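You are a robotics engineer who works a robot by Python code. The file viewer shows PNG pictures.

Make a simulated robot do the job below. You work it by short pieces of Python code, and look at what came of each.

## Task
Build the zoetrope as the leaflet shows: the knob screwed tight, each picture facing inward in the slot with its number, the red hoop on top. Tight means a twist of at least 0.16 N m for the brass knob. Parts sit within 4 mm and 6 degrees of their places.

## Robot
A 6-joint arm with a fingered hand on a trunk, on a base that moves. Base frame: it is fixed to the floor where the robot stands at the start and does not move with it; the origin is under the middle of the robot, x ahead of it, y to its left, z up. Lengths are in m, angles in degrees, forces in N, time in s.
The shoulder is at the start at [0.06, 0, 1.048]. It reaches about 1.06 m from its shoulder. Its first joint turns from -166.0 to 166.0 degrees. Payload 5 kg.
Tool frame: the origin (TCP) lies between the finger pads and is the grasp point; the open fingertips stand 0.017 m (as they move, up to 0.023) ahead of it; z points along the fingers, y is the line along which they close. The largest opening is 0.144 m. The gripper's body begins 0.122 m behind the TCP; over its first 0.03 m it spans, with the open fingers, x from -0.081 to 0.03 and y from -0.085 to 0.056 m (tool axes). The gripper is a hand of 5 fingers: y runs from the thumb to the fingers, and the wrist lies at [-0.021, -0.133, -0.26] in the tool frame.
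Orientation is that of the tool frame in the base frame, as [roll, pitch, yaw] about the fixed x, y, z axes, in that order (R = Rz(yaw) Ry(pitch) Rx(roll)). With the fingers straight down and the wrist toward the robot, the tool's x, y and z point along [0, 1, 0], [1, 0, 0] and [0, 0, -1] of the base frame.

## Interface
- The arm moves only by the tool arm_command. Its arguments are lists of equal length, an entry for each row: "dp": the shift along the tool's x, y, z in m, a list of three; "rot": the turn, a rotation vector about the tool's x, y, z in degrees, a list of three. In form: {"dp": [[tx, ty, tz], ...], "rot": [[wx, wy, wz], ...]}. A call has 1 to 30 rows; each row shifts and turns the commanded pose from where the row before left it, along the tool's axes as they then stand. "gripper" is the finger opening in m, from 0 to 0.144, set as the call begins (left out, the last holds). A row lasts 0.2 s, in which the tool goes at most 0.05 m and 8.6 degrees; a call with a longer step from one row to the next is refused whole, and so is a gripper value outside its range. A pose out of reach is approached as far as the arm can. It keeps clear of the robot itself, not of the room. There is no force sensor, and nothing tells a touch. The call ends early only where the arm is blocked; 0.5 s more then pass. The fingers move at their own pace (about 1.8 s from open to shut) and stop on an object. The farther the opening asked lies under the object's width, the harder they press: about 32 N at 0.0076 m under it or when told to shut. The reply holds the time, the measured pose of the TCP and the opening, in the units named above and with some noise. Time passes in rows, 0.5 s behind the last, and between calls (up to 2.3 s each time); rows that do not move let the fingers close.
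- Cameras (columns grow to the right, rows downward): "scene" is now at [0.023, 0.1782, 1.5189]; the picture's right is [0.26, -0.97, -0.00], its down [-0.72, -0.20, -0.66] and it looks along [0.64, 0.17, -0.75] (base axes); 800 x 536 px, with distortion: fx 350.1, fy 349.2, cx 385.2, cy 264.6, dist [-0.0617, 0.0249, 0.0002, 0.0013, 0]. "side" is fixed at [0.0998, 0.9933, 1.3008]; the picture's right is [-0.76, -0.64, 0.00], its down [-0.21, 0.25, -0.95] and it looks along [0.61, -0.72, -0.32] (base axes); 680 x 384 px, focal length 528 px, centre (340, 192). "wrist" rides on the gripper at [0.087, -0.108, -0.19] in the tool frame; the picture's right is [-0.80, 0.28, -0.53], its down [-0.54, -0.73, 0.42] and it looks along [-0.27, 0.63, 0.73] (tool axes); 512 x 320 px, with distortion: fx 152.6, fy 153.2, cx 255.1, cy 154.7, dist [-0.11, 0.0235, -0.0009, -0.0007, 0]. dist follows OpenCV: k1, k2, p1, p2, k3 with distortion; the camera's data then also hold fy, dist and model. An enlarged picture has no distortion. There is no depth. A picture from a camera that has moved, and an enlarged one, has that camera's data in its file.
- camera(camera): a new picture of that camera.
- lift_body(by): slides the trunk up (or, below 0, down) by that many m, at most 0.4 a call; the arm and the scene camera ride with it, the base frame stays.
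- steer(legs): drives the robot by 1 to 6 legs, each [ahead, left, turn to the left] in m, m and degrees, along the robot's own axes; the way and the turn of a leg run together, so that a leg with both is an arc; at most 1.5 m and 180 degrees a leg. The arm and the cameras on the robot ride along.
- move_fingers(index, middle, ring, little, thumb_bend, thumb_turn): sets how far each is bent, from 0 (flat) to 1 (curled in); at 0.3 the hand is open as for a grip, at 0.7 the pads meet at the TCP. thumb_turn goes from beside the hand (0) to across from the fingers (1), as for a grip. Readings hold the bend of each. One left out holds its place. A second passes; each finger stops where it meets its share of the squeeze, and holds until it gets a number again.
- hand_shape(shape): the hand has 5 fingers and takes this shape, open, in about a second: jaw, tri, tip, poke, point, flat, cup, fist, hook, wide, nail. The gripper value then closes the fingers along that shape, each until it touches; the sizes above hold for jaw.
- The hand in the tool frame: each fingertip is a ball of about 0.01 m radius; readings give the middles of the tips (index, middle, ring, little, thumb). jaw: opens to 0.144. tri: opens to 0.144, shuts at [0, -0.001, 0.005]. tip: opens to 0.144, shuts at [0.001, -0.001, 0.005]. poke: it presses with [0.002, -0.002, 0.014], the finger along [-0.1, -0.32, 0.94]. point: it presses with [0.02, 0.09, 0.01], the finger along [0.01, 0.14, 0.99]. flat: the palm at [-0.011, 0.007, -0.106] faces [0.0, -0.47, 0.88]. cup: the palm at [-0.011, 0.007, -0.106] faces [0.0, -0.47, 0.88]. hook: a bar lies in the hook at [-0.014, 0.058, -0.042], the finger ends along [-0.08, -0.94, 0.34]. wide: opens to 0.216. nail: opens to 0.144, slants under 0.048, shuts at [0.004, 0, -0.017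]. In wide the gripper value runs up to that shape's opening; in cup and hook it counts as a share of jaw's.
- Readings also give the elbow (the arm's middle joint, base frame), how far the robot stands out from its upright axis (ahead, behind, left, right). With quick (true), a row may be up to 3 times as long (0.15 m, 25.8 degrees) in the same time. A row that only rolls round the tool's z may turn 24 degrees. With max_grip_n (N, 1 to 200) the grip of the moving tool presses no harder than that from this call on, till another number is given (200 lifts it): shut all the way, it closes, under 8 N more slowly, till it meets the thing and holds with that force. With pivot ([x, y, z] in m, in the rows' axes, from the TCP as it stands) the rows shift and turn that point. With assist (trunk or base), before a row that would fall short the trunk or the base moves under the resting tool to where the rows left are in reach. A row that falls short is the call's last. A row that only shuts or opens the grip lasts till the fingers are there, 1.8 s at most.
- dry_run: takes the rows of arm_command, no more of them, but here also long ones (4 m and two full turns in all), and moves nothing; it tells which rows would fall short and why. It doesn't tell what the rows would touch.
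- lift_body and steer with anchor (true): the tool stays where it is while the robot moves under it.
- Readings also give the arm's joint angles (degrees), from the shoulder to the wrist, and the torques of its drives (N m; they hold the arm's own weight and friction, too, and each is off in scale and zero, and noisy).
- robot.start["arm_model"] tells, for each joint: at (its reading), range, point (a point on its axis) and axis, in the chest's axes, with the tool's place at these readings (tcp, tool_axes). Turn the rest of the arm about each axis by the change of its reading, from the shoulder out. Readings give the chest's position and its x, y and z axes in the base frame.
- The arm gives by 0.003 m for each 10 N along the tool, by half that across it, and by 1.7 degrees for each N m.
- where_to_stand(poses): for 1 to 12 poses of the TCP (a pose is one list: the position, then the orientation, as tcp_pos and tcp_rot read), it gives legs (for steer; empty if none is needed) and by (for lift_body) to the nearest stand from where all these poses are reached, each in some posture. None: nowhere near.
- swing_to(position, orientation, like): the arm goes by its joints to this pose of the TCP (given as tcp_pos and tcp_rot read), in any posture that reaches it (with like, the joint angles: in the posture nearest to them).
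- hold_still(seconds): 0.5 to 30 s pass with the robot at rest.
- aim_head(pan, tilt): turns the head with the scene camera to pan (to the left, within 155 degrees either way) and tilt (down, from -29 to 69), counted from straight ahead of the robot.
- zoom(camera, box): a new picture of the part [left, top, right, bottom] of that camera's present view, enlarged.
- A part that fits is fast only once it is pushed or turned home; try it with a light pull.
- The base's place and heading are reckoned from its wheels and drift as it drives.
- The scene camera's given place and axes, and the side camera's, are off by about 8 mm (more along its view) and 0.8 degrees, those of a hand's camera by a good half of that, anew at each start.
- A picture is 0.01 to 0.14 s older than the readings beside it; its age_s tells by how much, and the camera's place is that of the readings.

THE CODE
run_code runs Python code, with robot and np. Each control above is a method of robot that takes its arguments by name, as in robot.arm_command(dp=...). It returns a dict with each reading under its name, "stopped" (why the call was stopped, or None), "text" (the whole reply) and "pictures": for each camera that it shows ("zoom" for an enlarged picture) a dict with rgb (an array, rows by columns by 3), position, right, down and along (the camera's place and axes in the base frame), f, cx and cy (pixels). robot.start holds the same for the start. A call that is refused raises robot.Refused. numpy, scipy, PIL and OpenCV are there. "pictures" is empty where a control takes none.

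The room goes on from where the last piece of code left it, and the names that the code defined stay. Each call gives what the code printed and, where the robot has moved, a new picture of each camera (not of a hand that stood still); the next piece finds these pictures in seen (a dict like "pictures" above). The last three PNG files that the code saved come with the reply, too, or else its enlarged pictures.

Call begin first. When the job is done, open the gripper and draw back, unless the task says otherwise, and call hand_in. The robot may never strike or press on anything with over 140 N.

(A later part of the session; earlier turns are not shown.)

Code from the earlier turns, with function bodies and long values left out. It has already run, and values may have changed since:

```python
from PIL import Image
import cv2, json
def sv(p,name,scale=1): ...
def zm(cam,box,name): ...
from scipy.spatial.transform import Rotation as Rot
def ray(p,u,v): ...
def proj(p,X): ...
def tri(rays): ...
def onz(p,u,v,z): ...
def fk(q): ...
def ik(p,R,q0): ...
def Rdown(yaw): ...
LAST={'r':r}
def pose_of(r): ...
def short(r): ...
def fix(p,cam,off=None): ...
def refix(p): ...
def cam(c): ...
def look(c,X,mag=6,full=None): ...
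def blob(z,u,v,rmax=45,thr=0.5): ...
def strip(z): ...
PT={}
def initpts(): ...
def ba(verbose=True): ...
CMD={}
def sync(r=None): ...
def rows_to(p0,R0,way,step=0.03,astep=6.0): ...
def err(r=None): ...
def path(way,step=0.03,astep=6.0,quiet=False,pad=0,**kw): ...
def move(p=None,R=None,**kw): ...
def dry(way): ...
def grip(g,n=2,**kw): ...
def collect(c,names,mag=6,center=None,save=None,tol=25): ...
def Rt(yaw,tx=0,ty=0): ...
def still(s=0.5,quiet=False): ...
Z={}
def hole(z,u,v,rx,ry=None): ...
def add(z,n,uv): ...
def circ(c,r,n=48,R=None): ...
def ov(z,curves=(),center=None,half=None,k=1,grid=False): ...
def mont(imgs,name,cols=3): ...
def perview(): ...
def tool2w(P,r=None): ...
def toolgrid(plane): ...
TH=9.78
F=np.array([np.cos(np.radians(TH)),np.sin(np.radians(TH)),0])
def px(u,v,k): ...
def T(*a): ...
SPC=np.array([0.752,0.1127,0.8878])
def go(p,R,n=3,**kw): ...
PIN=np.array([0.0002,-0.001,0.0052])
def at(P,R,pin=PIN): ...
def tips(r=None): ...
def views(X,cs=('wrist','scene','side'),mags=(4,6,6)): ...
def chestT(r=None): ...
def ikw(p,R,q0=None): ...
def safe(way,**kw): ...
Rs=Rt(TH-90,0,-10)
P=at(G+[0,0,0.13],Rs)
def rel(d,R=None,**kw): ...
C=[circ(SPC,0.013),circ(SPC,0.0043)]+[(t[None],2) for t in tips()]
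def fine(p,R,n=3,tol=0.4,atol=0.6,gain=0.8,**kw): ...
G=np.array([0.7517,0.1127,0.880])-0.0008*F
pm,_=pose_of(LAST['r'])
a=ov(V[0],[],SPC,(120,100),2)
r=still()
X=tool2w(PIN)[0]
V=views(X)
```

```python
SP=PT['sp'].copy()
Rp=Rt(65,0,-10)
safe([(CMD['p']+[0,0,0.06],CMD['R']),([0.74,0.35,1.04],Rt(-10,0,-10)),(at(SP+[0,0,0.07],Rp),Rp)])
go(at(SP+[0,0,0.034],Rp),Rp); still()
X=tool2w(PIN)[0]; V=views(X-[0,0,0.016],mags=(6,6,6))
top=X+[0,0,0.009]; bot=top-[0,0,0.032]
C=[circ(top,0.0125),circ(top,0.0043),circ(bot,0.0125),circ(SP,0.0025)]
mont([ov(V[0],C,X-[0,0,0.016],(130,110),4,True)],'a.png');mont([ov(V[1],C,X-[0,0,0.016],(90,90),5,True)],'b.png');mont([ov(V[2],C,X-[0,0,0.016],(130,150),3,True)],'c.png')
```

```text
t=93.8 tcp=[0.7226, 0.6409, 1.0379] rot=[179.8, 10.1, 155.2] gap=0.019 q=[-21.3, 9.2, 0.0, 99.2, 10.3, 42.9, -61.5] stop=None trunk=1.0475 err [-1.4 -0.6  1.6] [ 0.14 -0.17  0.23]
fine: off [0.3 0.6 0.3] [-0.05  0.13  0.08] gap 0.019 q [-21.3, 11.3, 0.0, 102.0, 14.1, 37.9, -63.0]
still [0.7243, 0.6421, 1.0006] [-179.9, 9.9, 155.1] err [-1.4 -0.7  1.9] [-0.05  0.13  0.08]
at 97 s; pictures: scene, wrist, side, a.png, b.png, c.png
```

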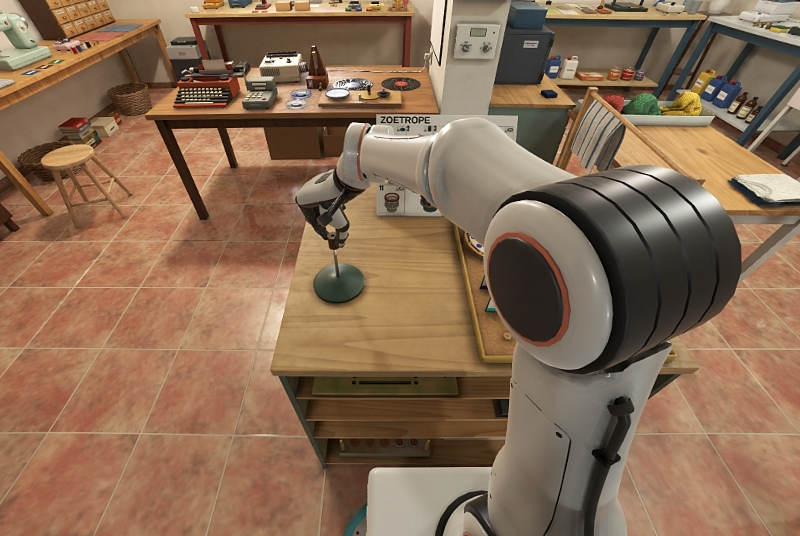

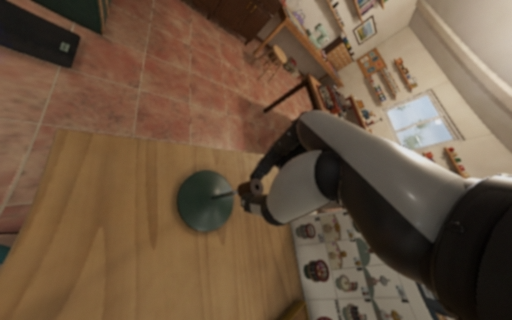

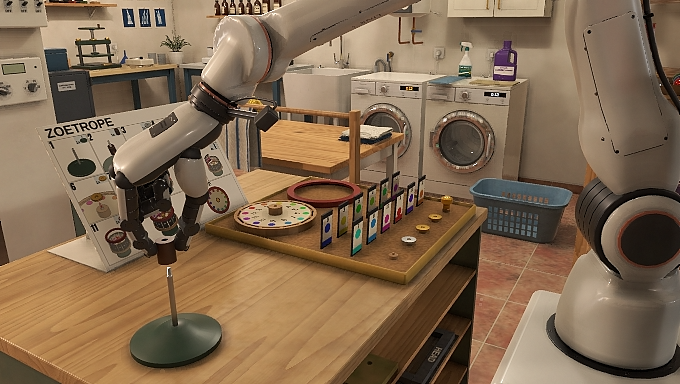

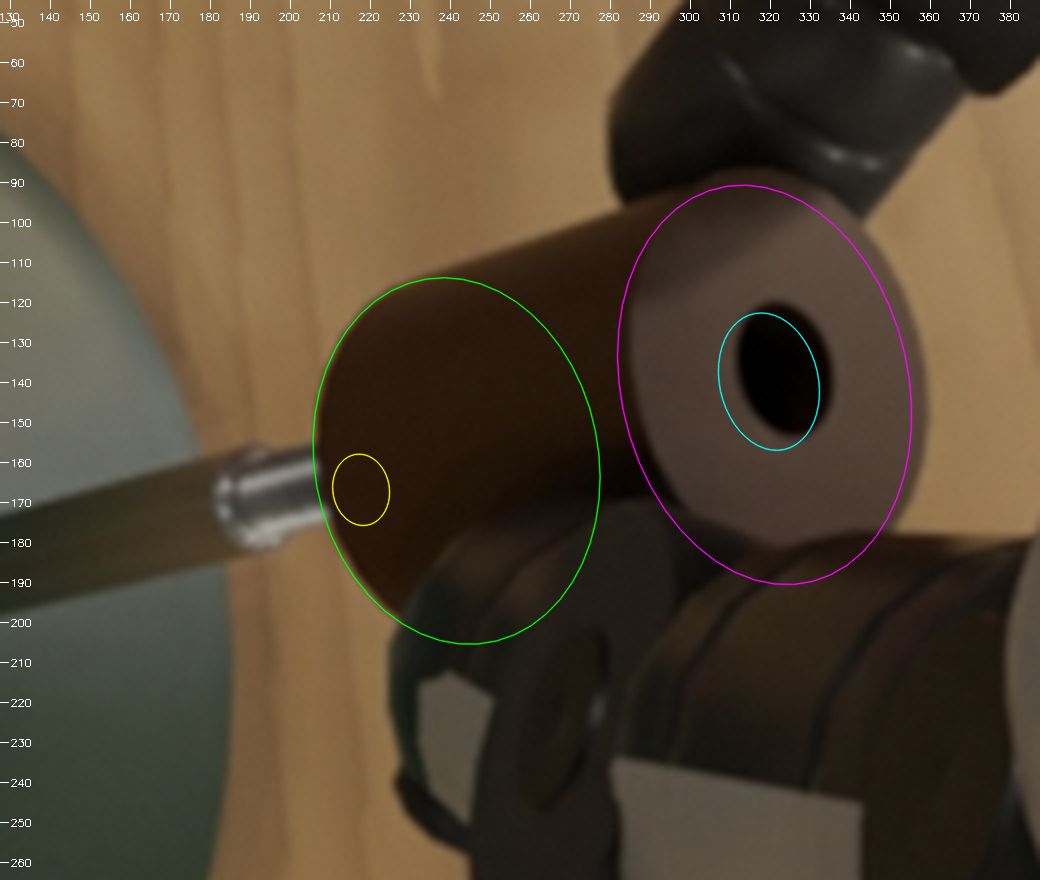

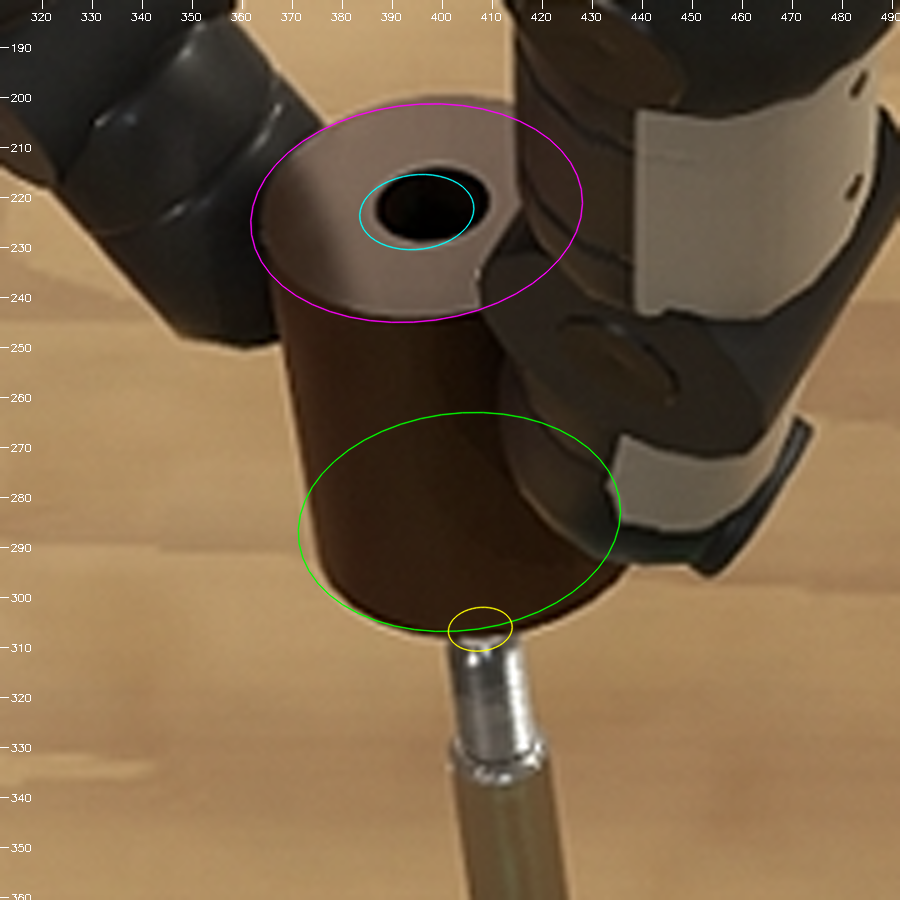

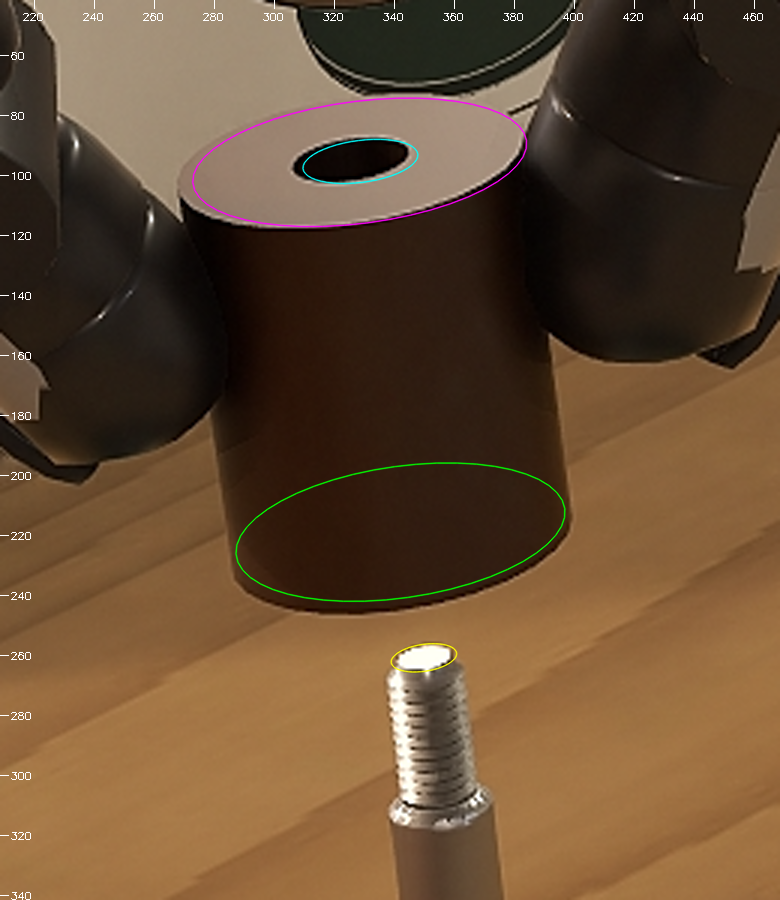

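```python
p0,R0=pose_of(LAST['r'])
tgt=p0+[-0.001,0.0001,0]
rel([-0.001,0.0001,-0.005],step=0.003); fine(tgt+[0,0,-0.006],Rp,3,tol=0.3)
rel([0,0,-0.013],step=0.003); r=still(); print(np.array(r['tcp_pos'])-tgt,r['finger_gap'])
def show3(X,C=(),mags=(6,6,6),hs=((130,110),(90,90),(130,150)),ks=(2.5,3.5,2.2),name='a.png'):
    V=views(X,mags=mags); mont([ov(z,C,X,h,k,True) for z,h,k in zip(V,hs,ks)],name); return V
X=tool2w(PIN)[0]
V=show3(X-[0,0,0.016],[circ(SP-[0,0,0.03],0.004),circ(SP-[0,0,0.04],0.004)])
```

```text
fine: off [ 1.   1.7 -2.2] [-0.05  0.13  0.08] gap 0.0196 q [-21.5, 11.7, 0.0, 102.5, 14.7, 37.0, -63.1]
still [0.7247, 0.6435, 0.9799] [-179.9, 9.9, 155.1] err [-0.8 -0.2  0.2] [-0.05  0.13  0.08]
[ 0.0014  0.0013 -0.0207] 0.0196
at 101 s; pictures: scene, wrist, side, a.png
```

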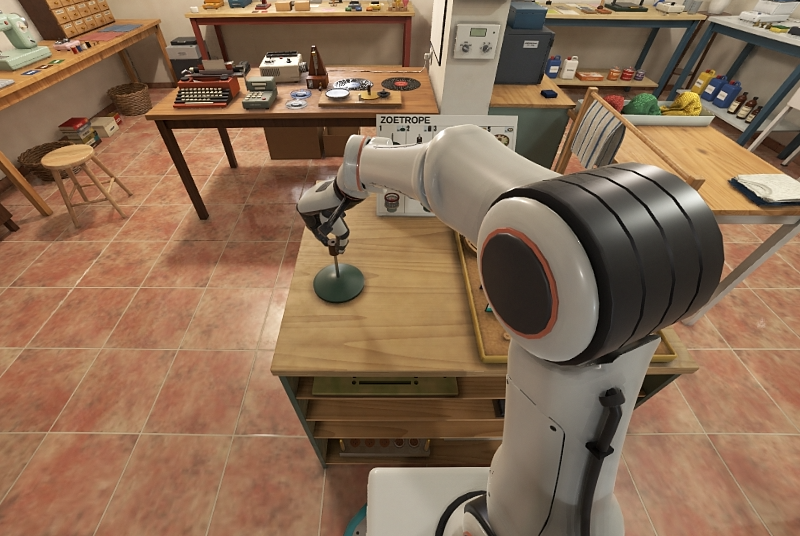

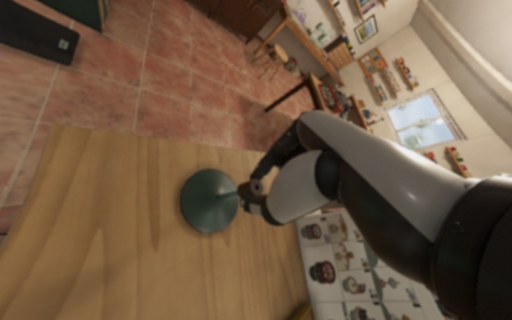

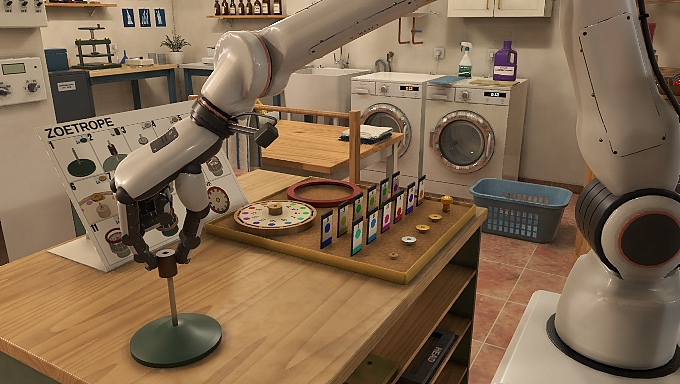

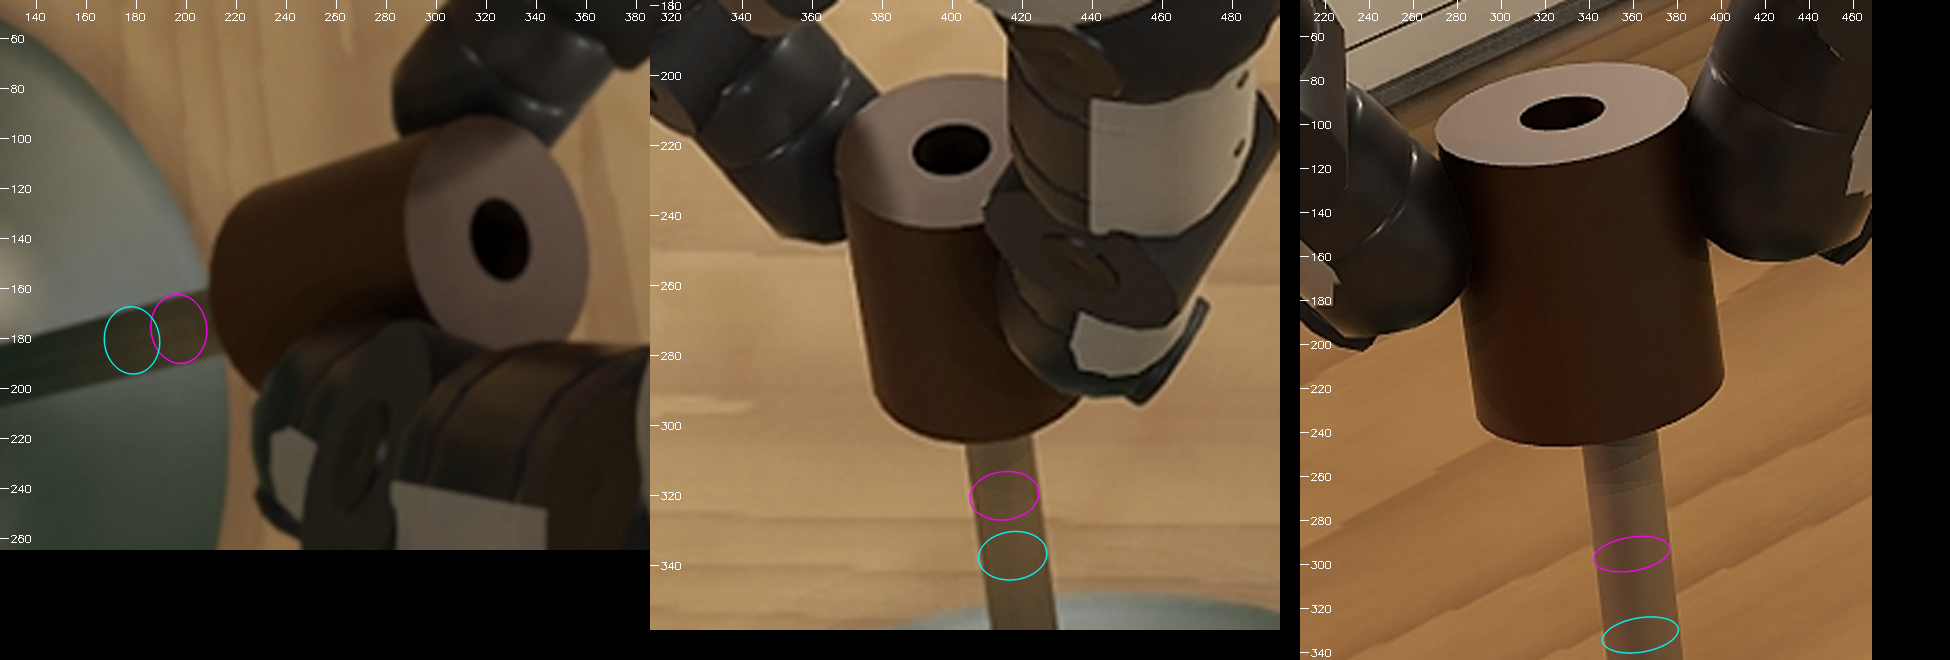

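```python
rel([-0.0012,-0.0012,-0.02],step=0.004,max_grip_n=4); r=LAST['r']; print(np.array(r['tcp_pos'])-tgt,r['finger_gap'])
Pc=CMD['p']+CMD['R']@PIN; R2=CMD['R']@Rot.from_euler('y',16,degrees=True).as_matrix()
move(at(Pc-[0,0,0.01],R2),R2,astep=2); 
rel([0,0,-0.025],step=0.005); r=still(); X=tool2w(PIN)[0]; print(X,r['finger_gap'])
V=show3(X,[circ(SP,0.0025),circ(SP-[0,0,0.04],0.004)],mags=(4,6,4),hs=((130,110),(90,130),(130,150)),ks=(2.5,2.5,2.2))
```

```text
[-0.0009 -0.0003 -0.0415] 0.0182
t=104.9 tcp=[0.7247, 0.6401, 0.9502] rot=[179.7, -5.9, 155.3] gap=0.0213 q=[-14.8, 20.6, 0.0, 97.5, 29.0, 49.9, -78.3] stop=None trunk=1.0475 err [-0.9 -1.8  0.5] [ 0.23 -0.22  0.27]
still [0.7253, 0.6425, 0.9246] [179.9, -6.0, 155.3] err [-0.3  0.6 -0.1] [ 0.09 -0.04  0.29]
[0.72421124 0.64191006 0.91944766] 0.0209
at 107 s; pictures: scene, wrist, side, a.png
```

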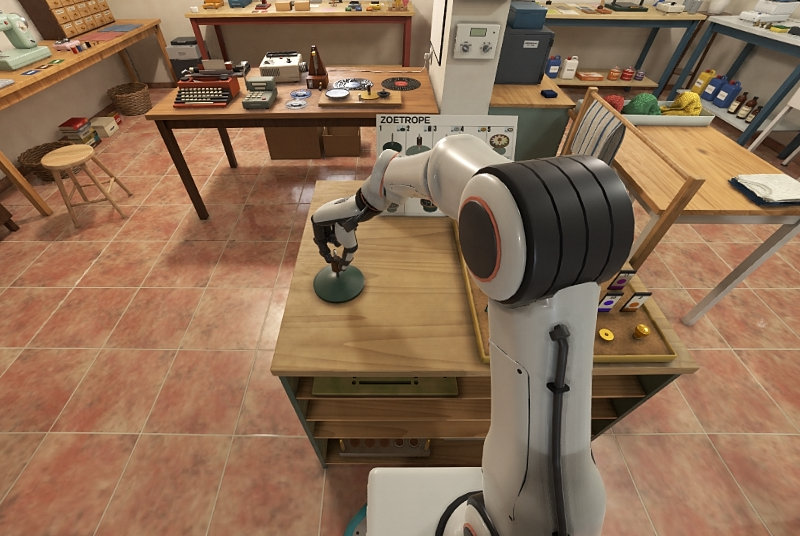

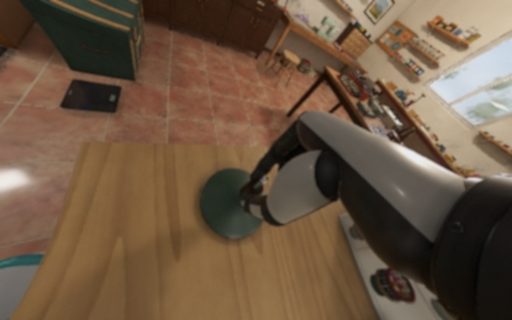

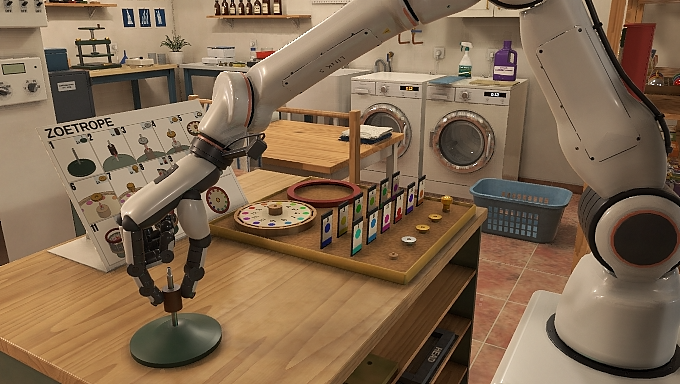

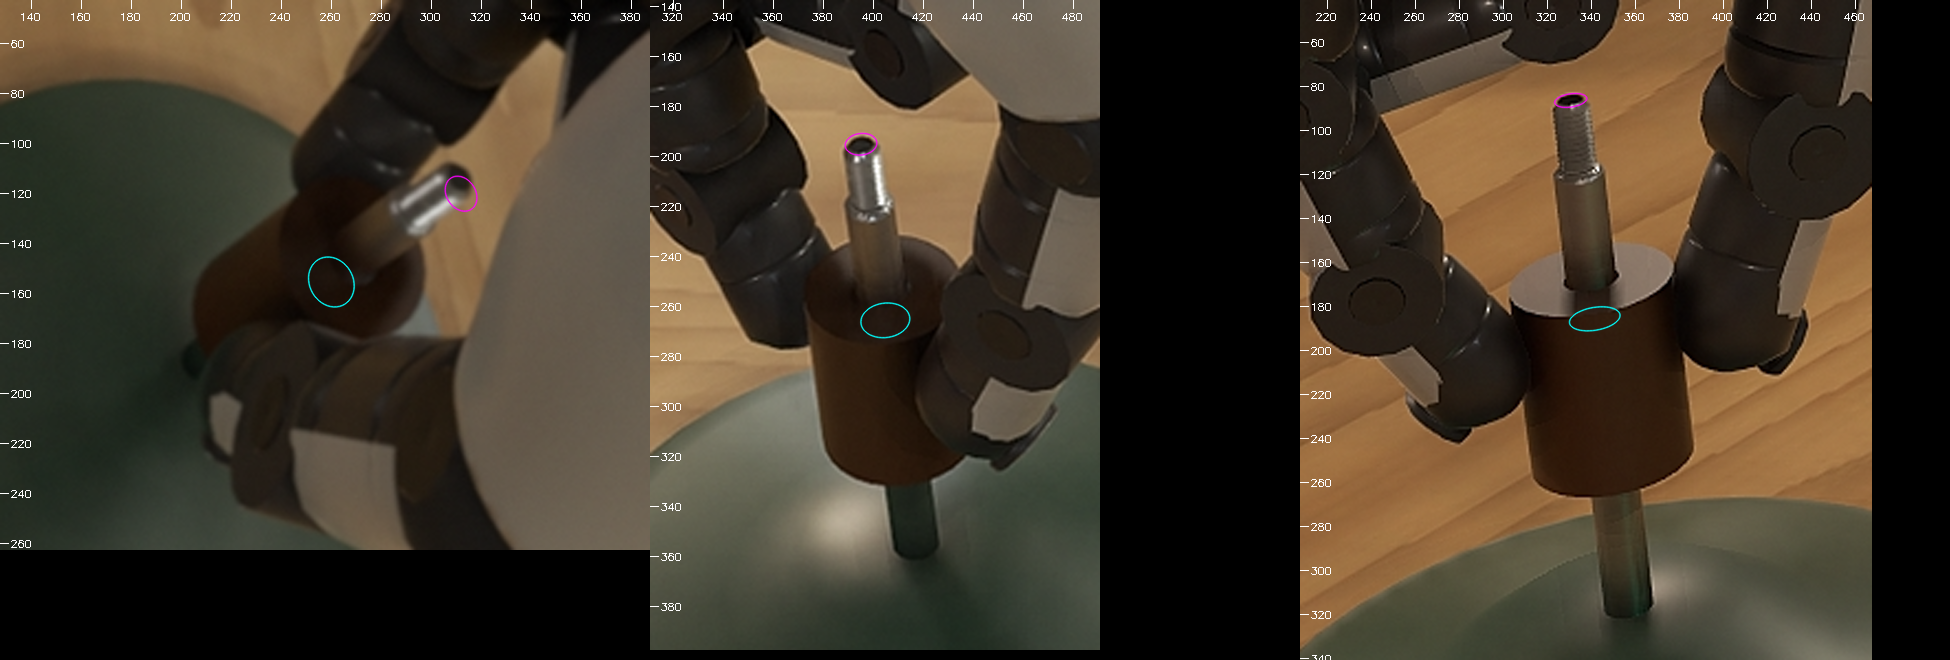

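```python
rel([0,-0.0007,-0.021],step=0.005); grip(0.05,n=4); rel([0,0,0.11],step=0.02); still()
z=look('side',SP-[0,0,0.055],4); sv(z,'a.png'); Z['sp_spacer']=z
log=[]
for d in [(1,0,0),(1,0,0),(1,0,0),(-1,0,0),(-1,0,0),(-1,0,0),(0,1,0),(0,1,0),(0,1,0),(0,-1,0),(0,-1,0),(0,-1,0),(0,0,-1),(0,0,-1),(0,0,-1),(0,0,-3),(0,0,-3),(0,0,-3),(0,0,0),(0,0,0)]:
    a,_=pose_of(LAST['r']); rel(np.array(d)/1000); b,_=pose_of(LAST['r']); print(d,((b-a)*1000).round(1),*err(),LAST['r']['joint angles'])
```

```text
grip 0.0477 [0.0004, 0.0353, 0.0063] [-0.0004, -0.0361, 0.0038] [0.55, 0.93, 0.95, 0.96, 0.57, 1.0] err [-1.2  0.2 -0.5] [ 0.09 -0.04  0.29]
still [0.7243, 0.6401, 1.0136] [179.9, -5.9, 155.3] err [-1.3 -1.1 -0.1] [ 0.05 -0.13  0.29]
(1, 0, 0) [ 1.2 -0.1 -0.3] [-1.1 -1.2 -0.4] [ 0.09 -0.04  0.29] [-14.7, 17.6, 0.0, 92.4, 21.6, 57.6, -73.2]
(1, 0, 0) [ 0.  -0.1  0.1] [-2.1 -1.3 -0.3] [ 0.09 -0.04  0.29] [-14.7, 17.6, 0.0, 92.4, 21.6, 57.6, -73.3]
(1, 0, 0) [1.  1.2 0.4] [-2.1 -0.1  0.1] [ 0.09 -0.04  0.29] [-14.7, 17.8, 0.0, 92.0, 21.5, 57.8, -73.2]
(-1, 0, 0) [-1.2 -0.4 -0.6] [-2.3 -0.5 -0.5] [ 0.05 -0.13  0.29] [-14.7, 17.6, 0.0, 92.3, 21.6, 57.7, -73.3]
(-1, 0, 0) [0.8 0.6 0.1] [-0.5  0.1 -0.4] [ 0.05 -0.13  0.29] [-14.7, 17.5, 0.0, 92.5, 21.6, 57.6, -73.3]
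(-1, 0, 0) [-1.5 -1.5 -0.5] [-1.  -1.4 -0.9] [ 0.05 -0.13  0.29] [-14.7, 17.4, 0.0, 92.7, 21.7, 57.5, -73.3]
(0, 1, 0) [-1.6  1.6  0.6] [-2.6 -0.8 -0.3] [ 0.05 -0.13  0.29] [-14.9, 17.5, 0.0, 92.5, 21.5, 57.5, -73.0]
(0, 1, 0) [ 0.8  1.5 -1. ] [-1.8 -0.3 -1.3] [ 0.05 -0.13  0.29] [-15.0, 17.6, 0.0, 92.4, 21.5, 57.4, -72.9]
(0, 1, 0) [-0.3  0.1  2.4] [-2.1 -1.2  1.1] [ 0.05 -0.13  0.29] [-15.1, 17.6, 0.0, 92.2, 21.4, 57.5, -72.7]
(0, -1, 0) [ 0.3 -0.8 -1.4] [-1.8 -1.  -0.3] [ 0.09 -0.04  0.29] [-15.0, 17.4, 0.0, 92.5, 21.6, 57.4, -73.0]
(0, -1, 0) [-0.4 -1.4  0.2] [-2.2 -1.4 -0.1] [ 0.09 -0.04  0.29] [-14.8, 17.4, 0.0, 92.5, 21.6, 57.5, -73.1]
(0, -1, 0) [-0.1  0.1  0. ] [-2.3 -0.3 -0.1] [ 0.09 -0.04  0.29] [-14.8, 17.4, 0.0, 92.5, 21.6, 57.5, -73.1]
(0, 0, -1) [ 1.4 -1.4 -0.2] [-0.9 -1.7  0.7] [ 0.09 -0.04  0.29] [-14.7, 17.4, 0.0, 92.6, 21.6, 57.5, -73.2]
(0, 0, -1) [-1.2  2.  -2.1] [-2.1  0.3 -0.4] [ 0.09 -0.04  0.29] [-14.8, 17.6, 0.0, 92.6, 21.7, 57.4, -73.2]
(0, 0, -1) [ 1.2 -1.6  0.2] [-0.9 -1.3  0.8] [ 0.09 -0.04  0.29] [-14.7, 17.5, 0.0, 92.8, 21.9, 57.2, -73.4]
(0, 0, -3) [-0.1  1.5 -4.5] [-1.   0.2 -0.7] [ 0.09 -0.04  0.29] [-14.8, 17.7, 0.0, 93.0, 22.2, 56.9, -73.5]
(0, 0, -3) [-0.2 -1.  -2.7] [-1.2 -0.8 -0.4] [ 0.09 -0.04  0.29] [-14.8, 17.8, 0.0, 93.2, 22.5, 56.5, -73.7]
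(0, 0, -3) [ 0.1  0.3 -2.9] [-1.1 -0.5 -0.3] [ 0.09 -0.04  0.29] [-14.8, 18.0, 0.0, 93.5, 22.8, 56.1, -73.9]
(0, 0, 0) [0.  0.  0.3] [-1.1 -0.5  0. ] [ 0.05 -0.13  0.29] [-14.8, 18.0, 0.0, 93.5, 22.8, 56.1, -73.9]
(0, 0, 0) [0. 0. 0.] [-1.1 -0.5  0. ] [ 0.09 -0.04  0.29] [-14.8, 18.0, 0.0, 93.5, 22.8, 56.1, -73.9]
at 122 s; pictures: scene, wrist, side, a.png
```

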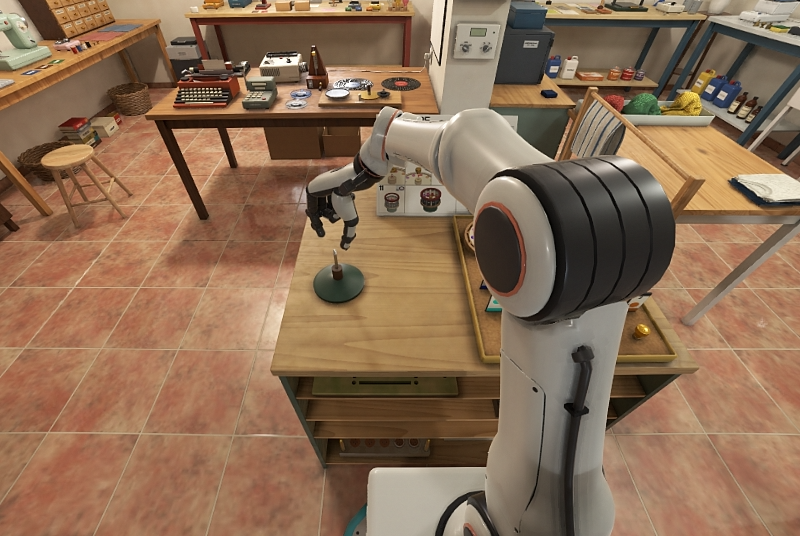

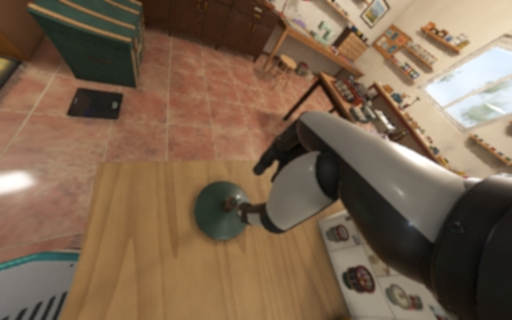

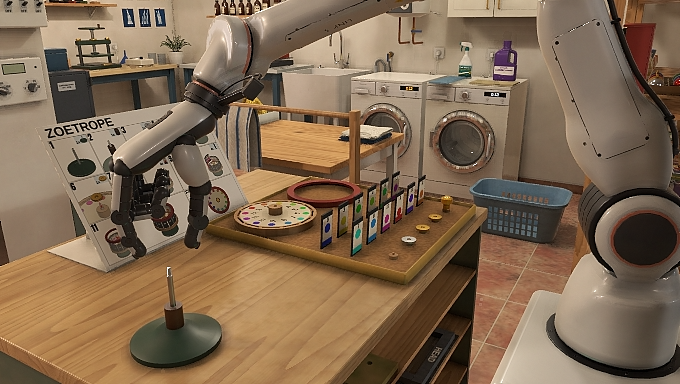

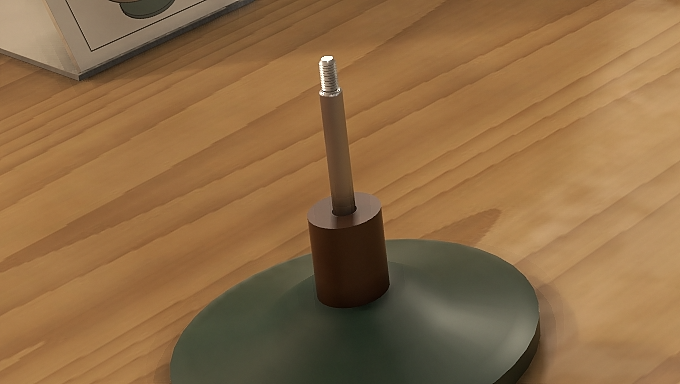

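```python
X=tips()[4]
f0=cam('side'); 
def gray(z): return cv2.cvtColor(np.array(z['rgb']).astype('uint8'),cv2.COLOR_RGB2GRAY).astype(np.float32)
z0=look('side',X,6,f0); u,v=proj(z0,X+[0,0,0.02])[0].round().astype(int); g0=gray(z0)
tm=g0[v-40:v+40,u-18:u+18]
def track(z):
    s=cv2.matchTemplate(gray(z),tm,cv2.TM_CCOEFF_NORMED); _,m,_,(x,y)=cv2.minMaxLoc(s)
    dx=(s[y,x-1]-s[y,x+1])/(2*(s[y,x-1]-2*s[y,x]+s[y,x+1])); dy=(s[y-1,x]-s[y+1,x])/(2*(s[y-1,x]-2*s[y,x]+s[y+1,x]))
    return np.array([x+dx-(u-18),y+dy-(v-40)]),m
sc=np.dot(X-z0['position'],z0['along'])/z0['f']*1000
c0=CMD['p'].copy(); m0,_=pose_of(LAST['r'])
for d in [(1,0,0),(1,0,0),(0,1,0),(0,1,0),(0,0,-1),(0,0,-1),(-1,0,0),(-1,0,0),(0,-1,0),(0,-1,0),(0,0,1),(0,0,1)]:
    rel(np.array(d)/1000); z=look('side',X,6,f0); t,m=track(z)
    pc=(proj(z0,X+CMD['p']-c0)-proj(z0,X))[0]*sc; pm=(proj(z0,X+pose_of(LAST['r'])[0]-m0)-proj(z0,X))[0]*sc
    print(d,'seen',(t*sc).round(2),'cmd',pc.round(2),'read',pm.round(2),round(m,3))
```

```text
(1, 0, 0) seen [ 0. -0.] cmd [-0.59 -0.26] read [0.06 0.03] 0.998
(1, 0, 0) seen [ 0.   -0.29] cmd [-1.17 -0.53] read [ 0.11 -0.61] 0.993
(0, 1, 0) seen [-0.7  -0.81] cmd [-2.03 -0.22] read [-1.38  0.35] 0.99
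(0, 1, 0) seen [-1.46 -0.4 ] cmd [-2.88  0.08] read [-2.01  0.  ] 0.99
(0, 0, -1) seen [-1.87  0.52] cmd [-2.79  1.  ] read [-1.31  0.8 ] 0.979
(0, 0, -1) seen [-1.84  1.65] cmd [-2.71  1.92] read [-2.75  1.55] 0.975
(-1, 0, 0) seen [-1.38  1.56] cmd [-2.12  2.18] read [-1.78  1.83] 0.971
(-1, 0, 0) seen [-1.22  2.12] cmd [-1.54  2.45] read [-1.98  1.9 ] 0.991
(0, -1, 0) seen [-0.26  2.21] cmd [-0.68  2.14] read [-1.22  2.  ] 0.993
(0, -1, 0) seen [0.28 2.19] cmd [0.17 1.84] read [-0.11  2.84] 0.986
(0, 0, 1) seen [0.45 1.6 ] cmd [0.09 0.92] read [0.82 2.12] 0.984
(0, 0, 1) seen [0.56 0.14] cmd [ 0. -0.] read [0.26 0.  ] 0.978
at 128 s; pictures: scene, wrist, side, 292_zoom.png, 294_zoom.png, 296_zoom.png
```

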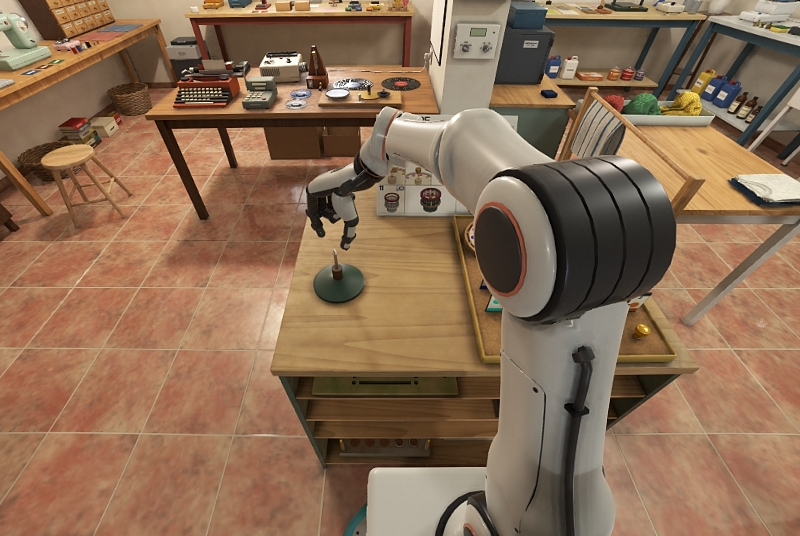

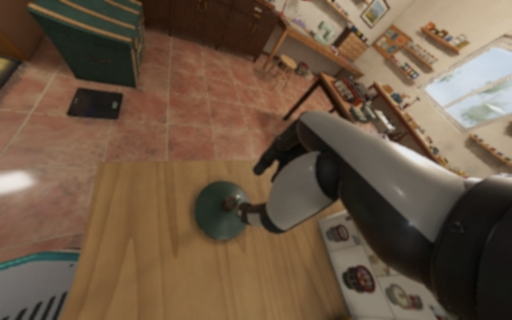

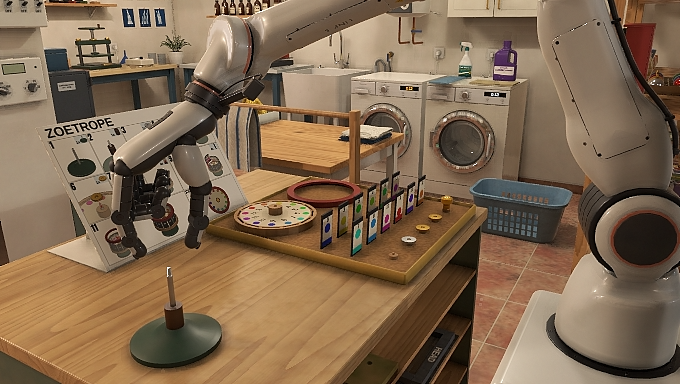

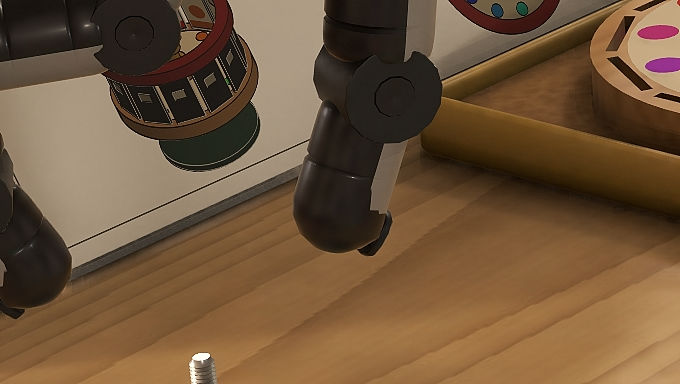

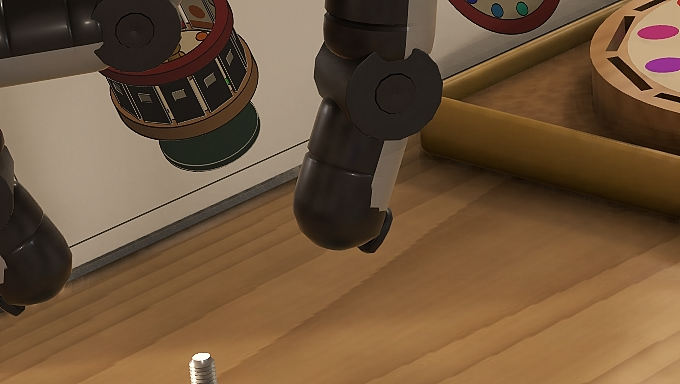

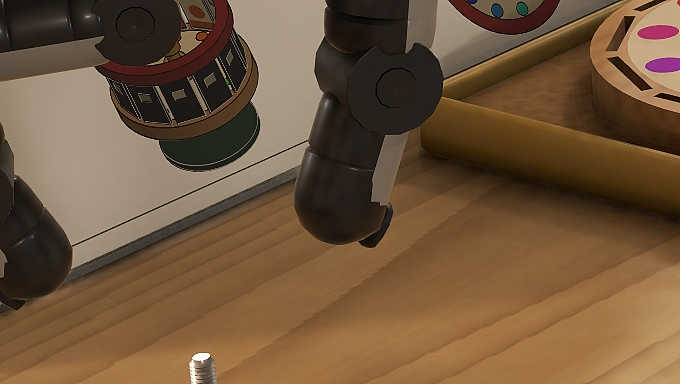

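```python
Rw=Rt(TH-90,-2.9,5)
W0=PT['w0'].copy()
safe([([0.70,0.45,1.05],Rt(10,0,0)),(at(W0+[0,0.05,0.14],Rw),Rw),(at(W0+[0,0,0.10],Rw),Rw)])
move(at(W0+[0,0,0.03],Rw),Rw,step=0.015,pad=1)
def wash(c,r=0.016,t=0.004): return [(circ(c,r),0),(circ(c-[0,0,t],r),1),(circ(c,0.0043),0)]
C=wash(PT['w0'])+wash(PT['w1'])+wash(PT['w2'])+[(t[None],2) for t in tips()]
V=show3(W0+[0,0,0.01],C,mags=(4,6,6),hs=((130,130),(110,110),(130,110)),ks=(2.5,3,3))
mont([ov(Z['d1'],C[:9],k=2)],'b.png')
```

```text
t=134.1 tcp=[0.6323, 0.1483, 0.9738] rot=[177.6, -4.9, 9.8] gap=0.0477 q=[7.9, -10.6, 0.0, 131.4, -65.5, 68.7, 90.6] stop=None trunk=1.0487 err [-1.  -1.2 -0.9] [0.47 0.18 0.06]
t=136.2 tcp=[0.6341, 0.1478, 0.9044] rot=[177.5, -4.9, 9.8] gap=0.0477 q=[7.7, -3.5, 0.0, 135.8, -69.2, 59.8, 104.4] stop=None trunk=1.0487 err [ 0.8 -1.7 -0.3] [0.38 0.17 0.05]
at 136 s; pictures: scene, wrist, side, b.png
```

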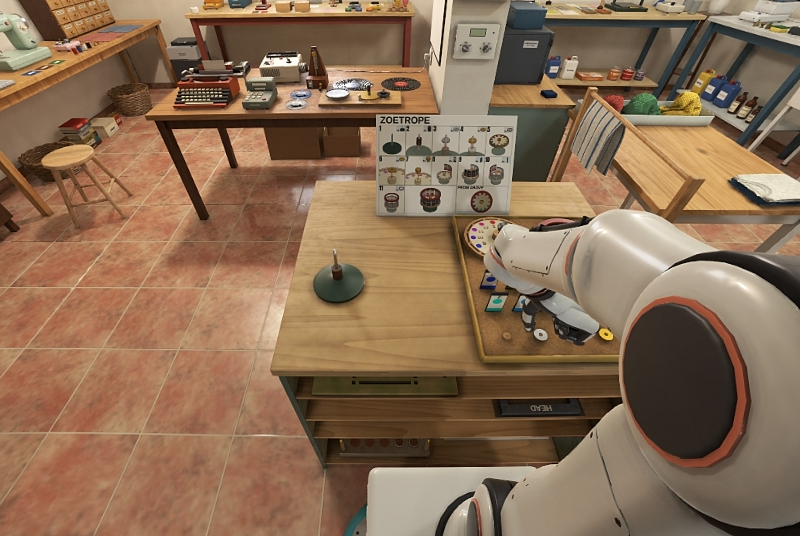

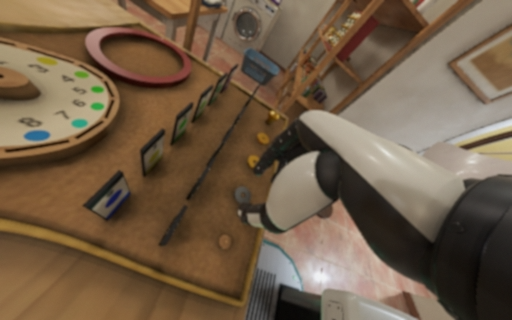

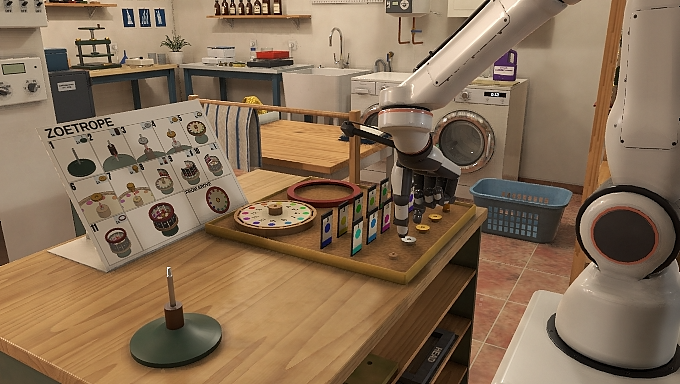

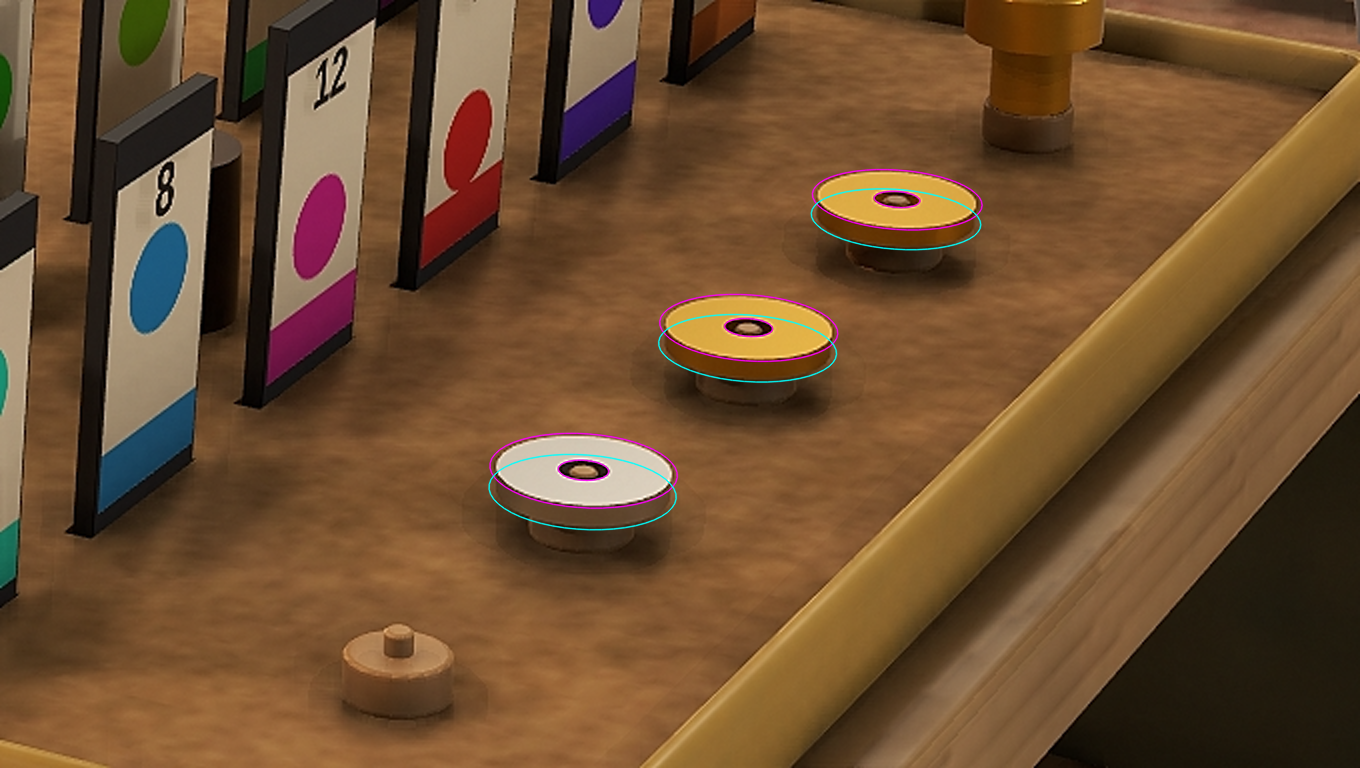

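```python
def hcat(imgs,name):
    h=max(i.shape[0] for i in imgs); M=np.concatenate([np.pad(i,((0,h-i.shape[0]),(0,4),(0,0))) for i in imgs],1)
    im=Image.fromarray(M)
    if im.width>1900: im=im.resize((1900,int(im.height*1900/im.width)),Image.LANCZOS)
    im.save(name)
def show3(X,C=(),mags=(6,6,6),hs=((120,110),(90,90),(120,130)),ks=(2.5,3.3,2.5),name='a.png',cs=('wrist','scene','side')):
    V=views(X,cs=cs,mags=mags); hcat([ov(z,C,X,h,k,True) for z,h,k in zip(V,hs,ks)],name); return V
def wash(c,r=0.015,t=0.004): return [(circ(c,r),0),(circ(c-[0,0,t],r),1),(circ(c,0.0043),0)]
grip(0.042)
move(at(W0+[0,0.0007,0.004],Rw),Rw,step=0.008,pad=1)
print(tips()[[0,4]].round(4))
V=show3(W0+[0,0,0.005],wash(W0)+[(t[None],2) for t in tips()],mags=(4,6,6))
```

```text
grip 0.0412 [0.0002, 0.0311, 0.0064] [0.0002, -0.0321, 0.004] [0.58, 0.93, 0.95, 0.96, 0.59, 1.0] err [ 0.6 -1.7 -0.3] [0.38 0.17 0.05]
t=138.6 tcp=[0.634, 0.1499, 0.8773] rot=[177.5, -4.9, 9.8] gap=0.0412 q=[7.4, -0.2, 0.0, 137.0, -71.3, 56.9, 110.2] stop=None trunk=1.0487 err [ 0.7 -0.3 -1.4] [0.38 0.17 0.05]
[[0.64   0.1191 0.8723]
 [0.6292 0.1814 0.8719]]
at 139 s; pictures: scene, wrist, side, a.png
```

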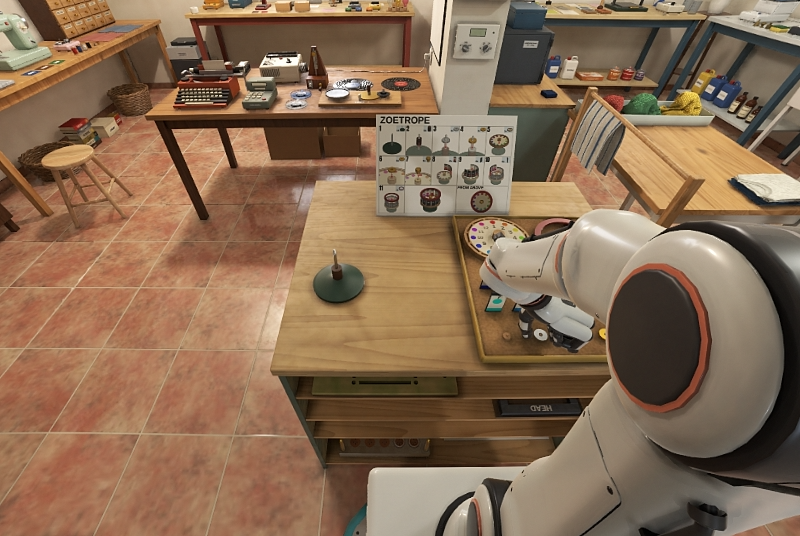

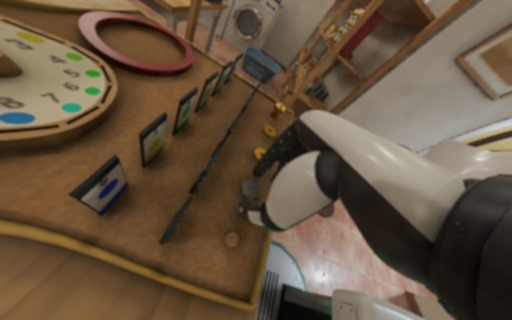

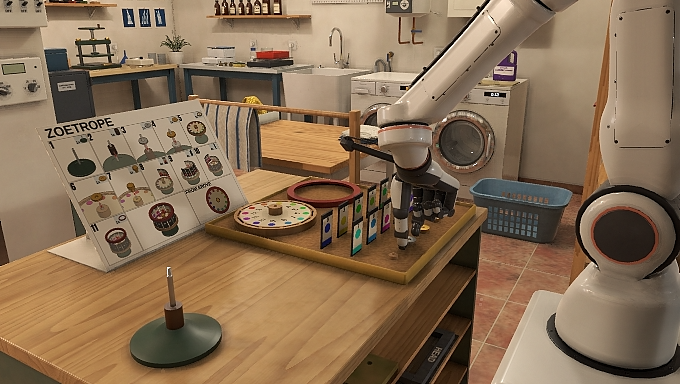

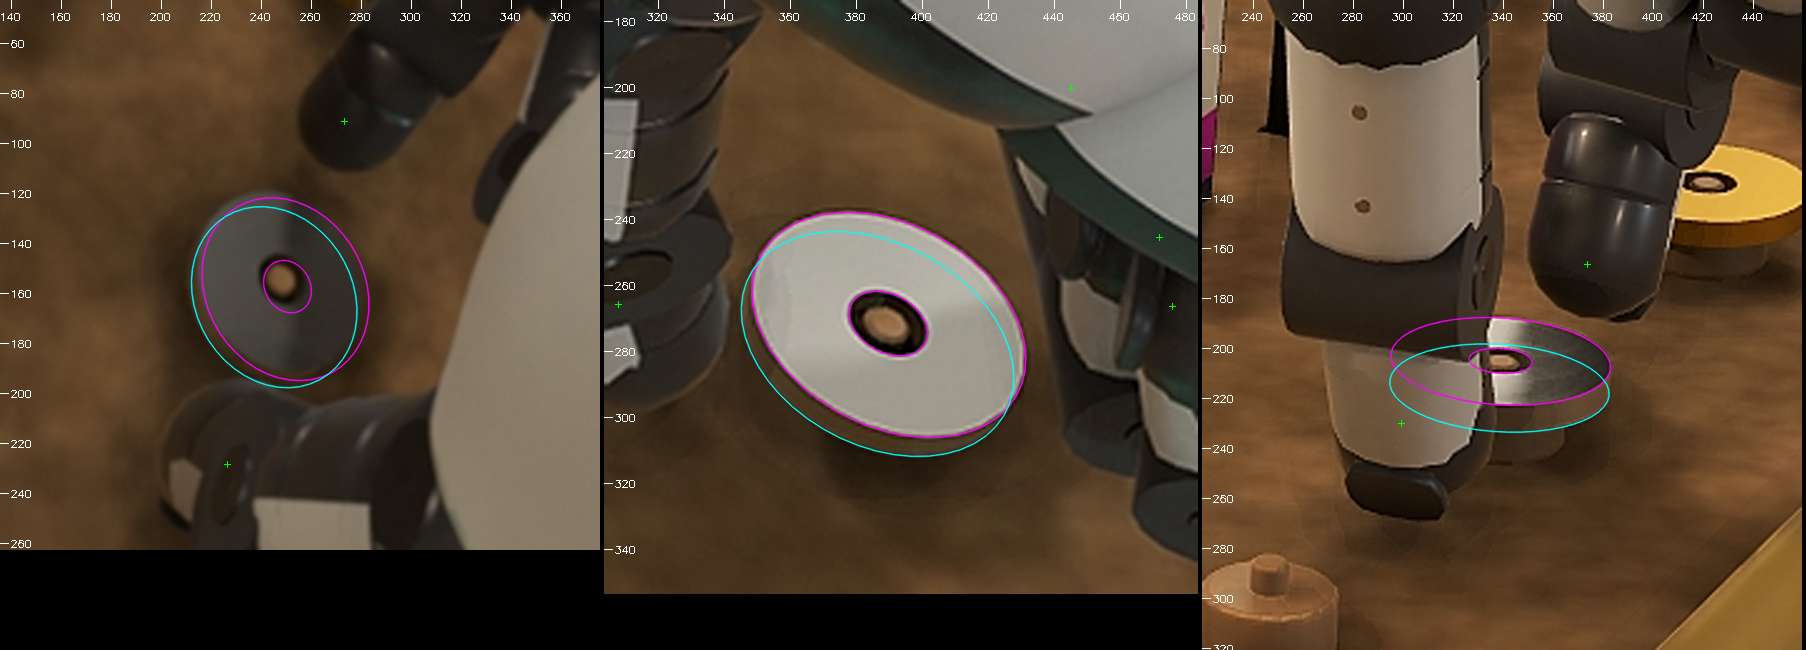

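```python
pm,Rm=pose_of(LAST['r']); raw=V[0]['raw']
HE_t=Rm.T@(raw['position']-pm); HE_R=Rm.T@np.stack([raw['right'],raw['down'],raw['along']],1); print(HE_t.round(4),HE_R.round(3))
def wcmd(z,p=None,R=None):
    p=CMD['p'] if p is None else p; R=CMD['R'] if R is None else R
    q=dict(z); M=R@HE_R; q['raw']=dict(position=p+R@HE_t,right=M[:,0],down=M[:,1],along=M[:,2]); return refix(q)
print(onz(wcmd(V[0]),248,154.5,W0[2])-W0, onz(V[0],248,154.5,W0[2])-W0)
rel([0,-0.0003,-0.0052],step=0.003)
r=grip(0.0,n=8,max_grip_n=6)
V=show3(W0,wash(W0),mags=(4,6,6),name='a.png')
rel([0,0,0.012],step=0.004); r=still(); print(r['finger_gap'])
V=show3(W0+[0,0,0.012],wash(W0+[0,0,0.012]),mags=(4,6,6),name='b.png')
```

```text
[ 0.0865 -0.1086 -0.1908] [[-0.797 -0.543 -0.266]
 [ 0.285 -0.725  0.627]
 [-0.533  0.424  0.732]]
[ 0.00039293 -0.00090305  0.        ] [ 0.0014318  -0.00020814  0.        ]
grip 0.0216 [-0.0004, 0.0198, 0.006] [0.0002, -0.0252, 0.0044] [0.63, 1.0, 1.0, 1.0, 0.63, 1.0] err [0.  1.  1.5] [0.38 0.17 0.15]
still [0.6331, 0.1479, 0.8851] [177.4, -4.9, 9.9] err [-0.2 -2.  -0.4] [0.28 0.15 0.15]
0.0168
at 143 s; pictures: scene, wrist, side, a.png, b.png
```

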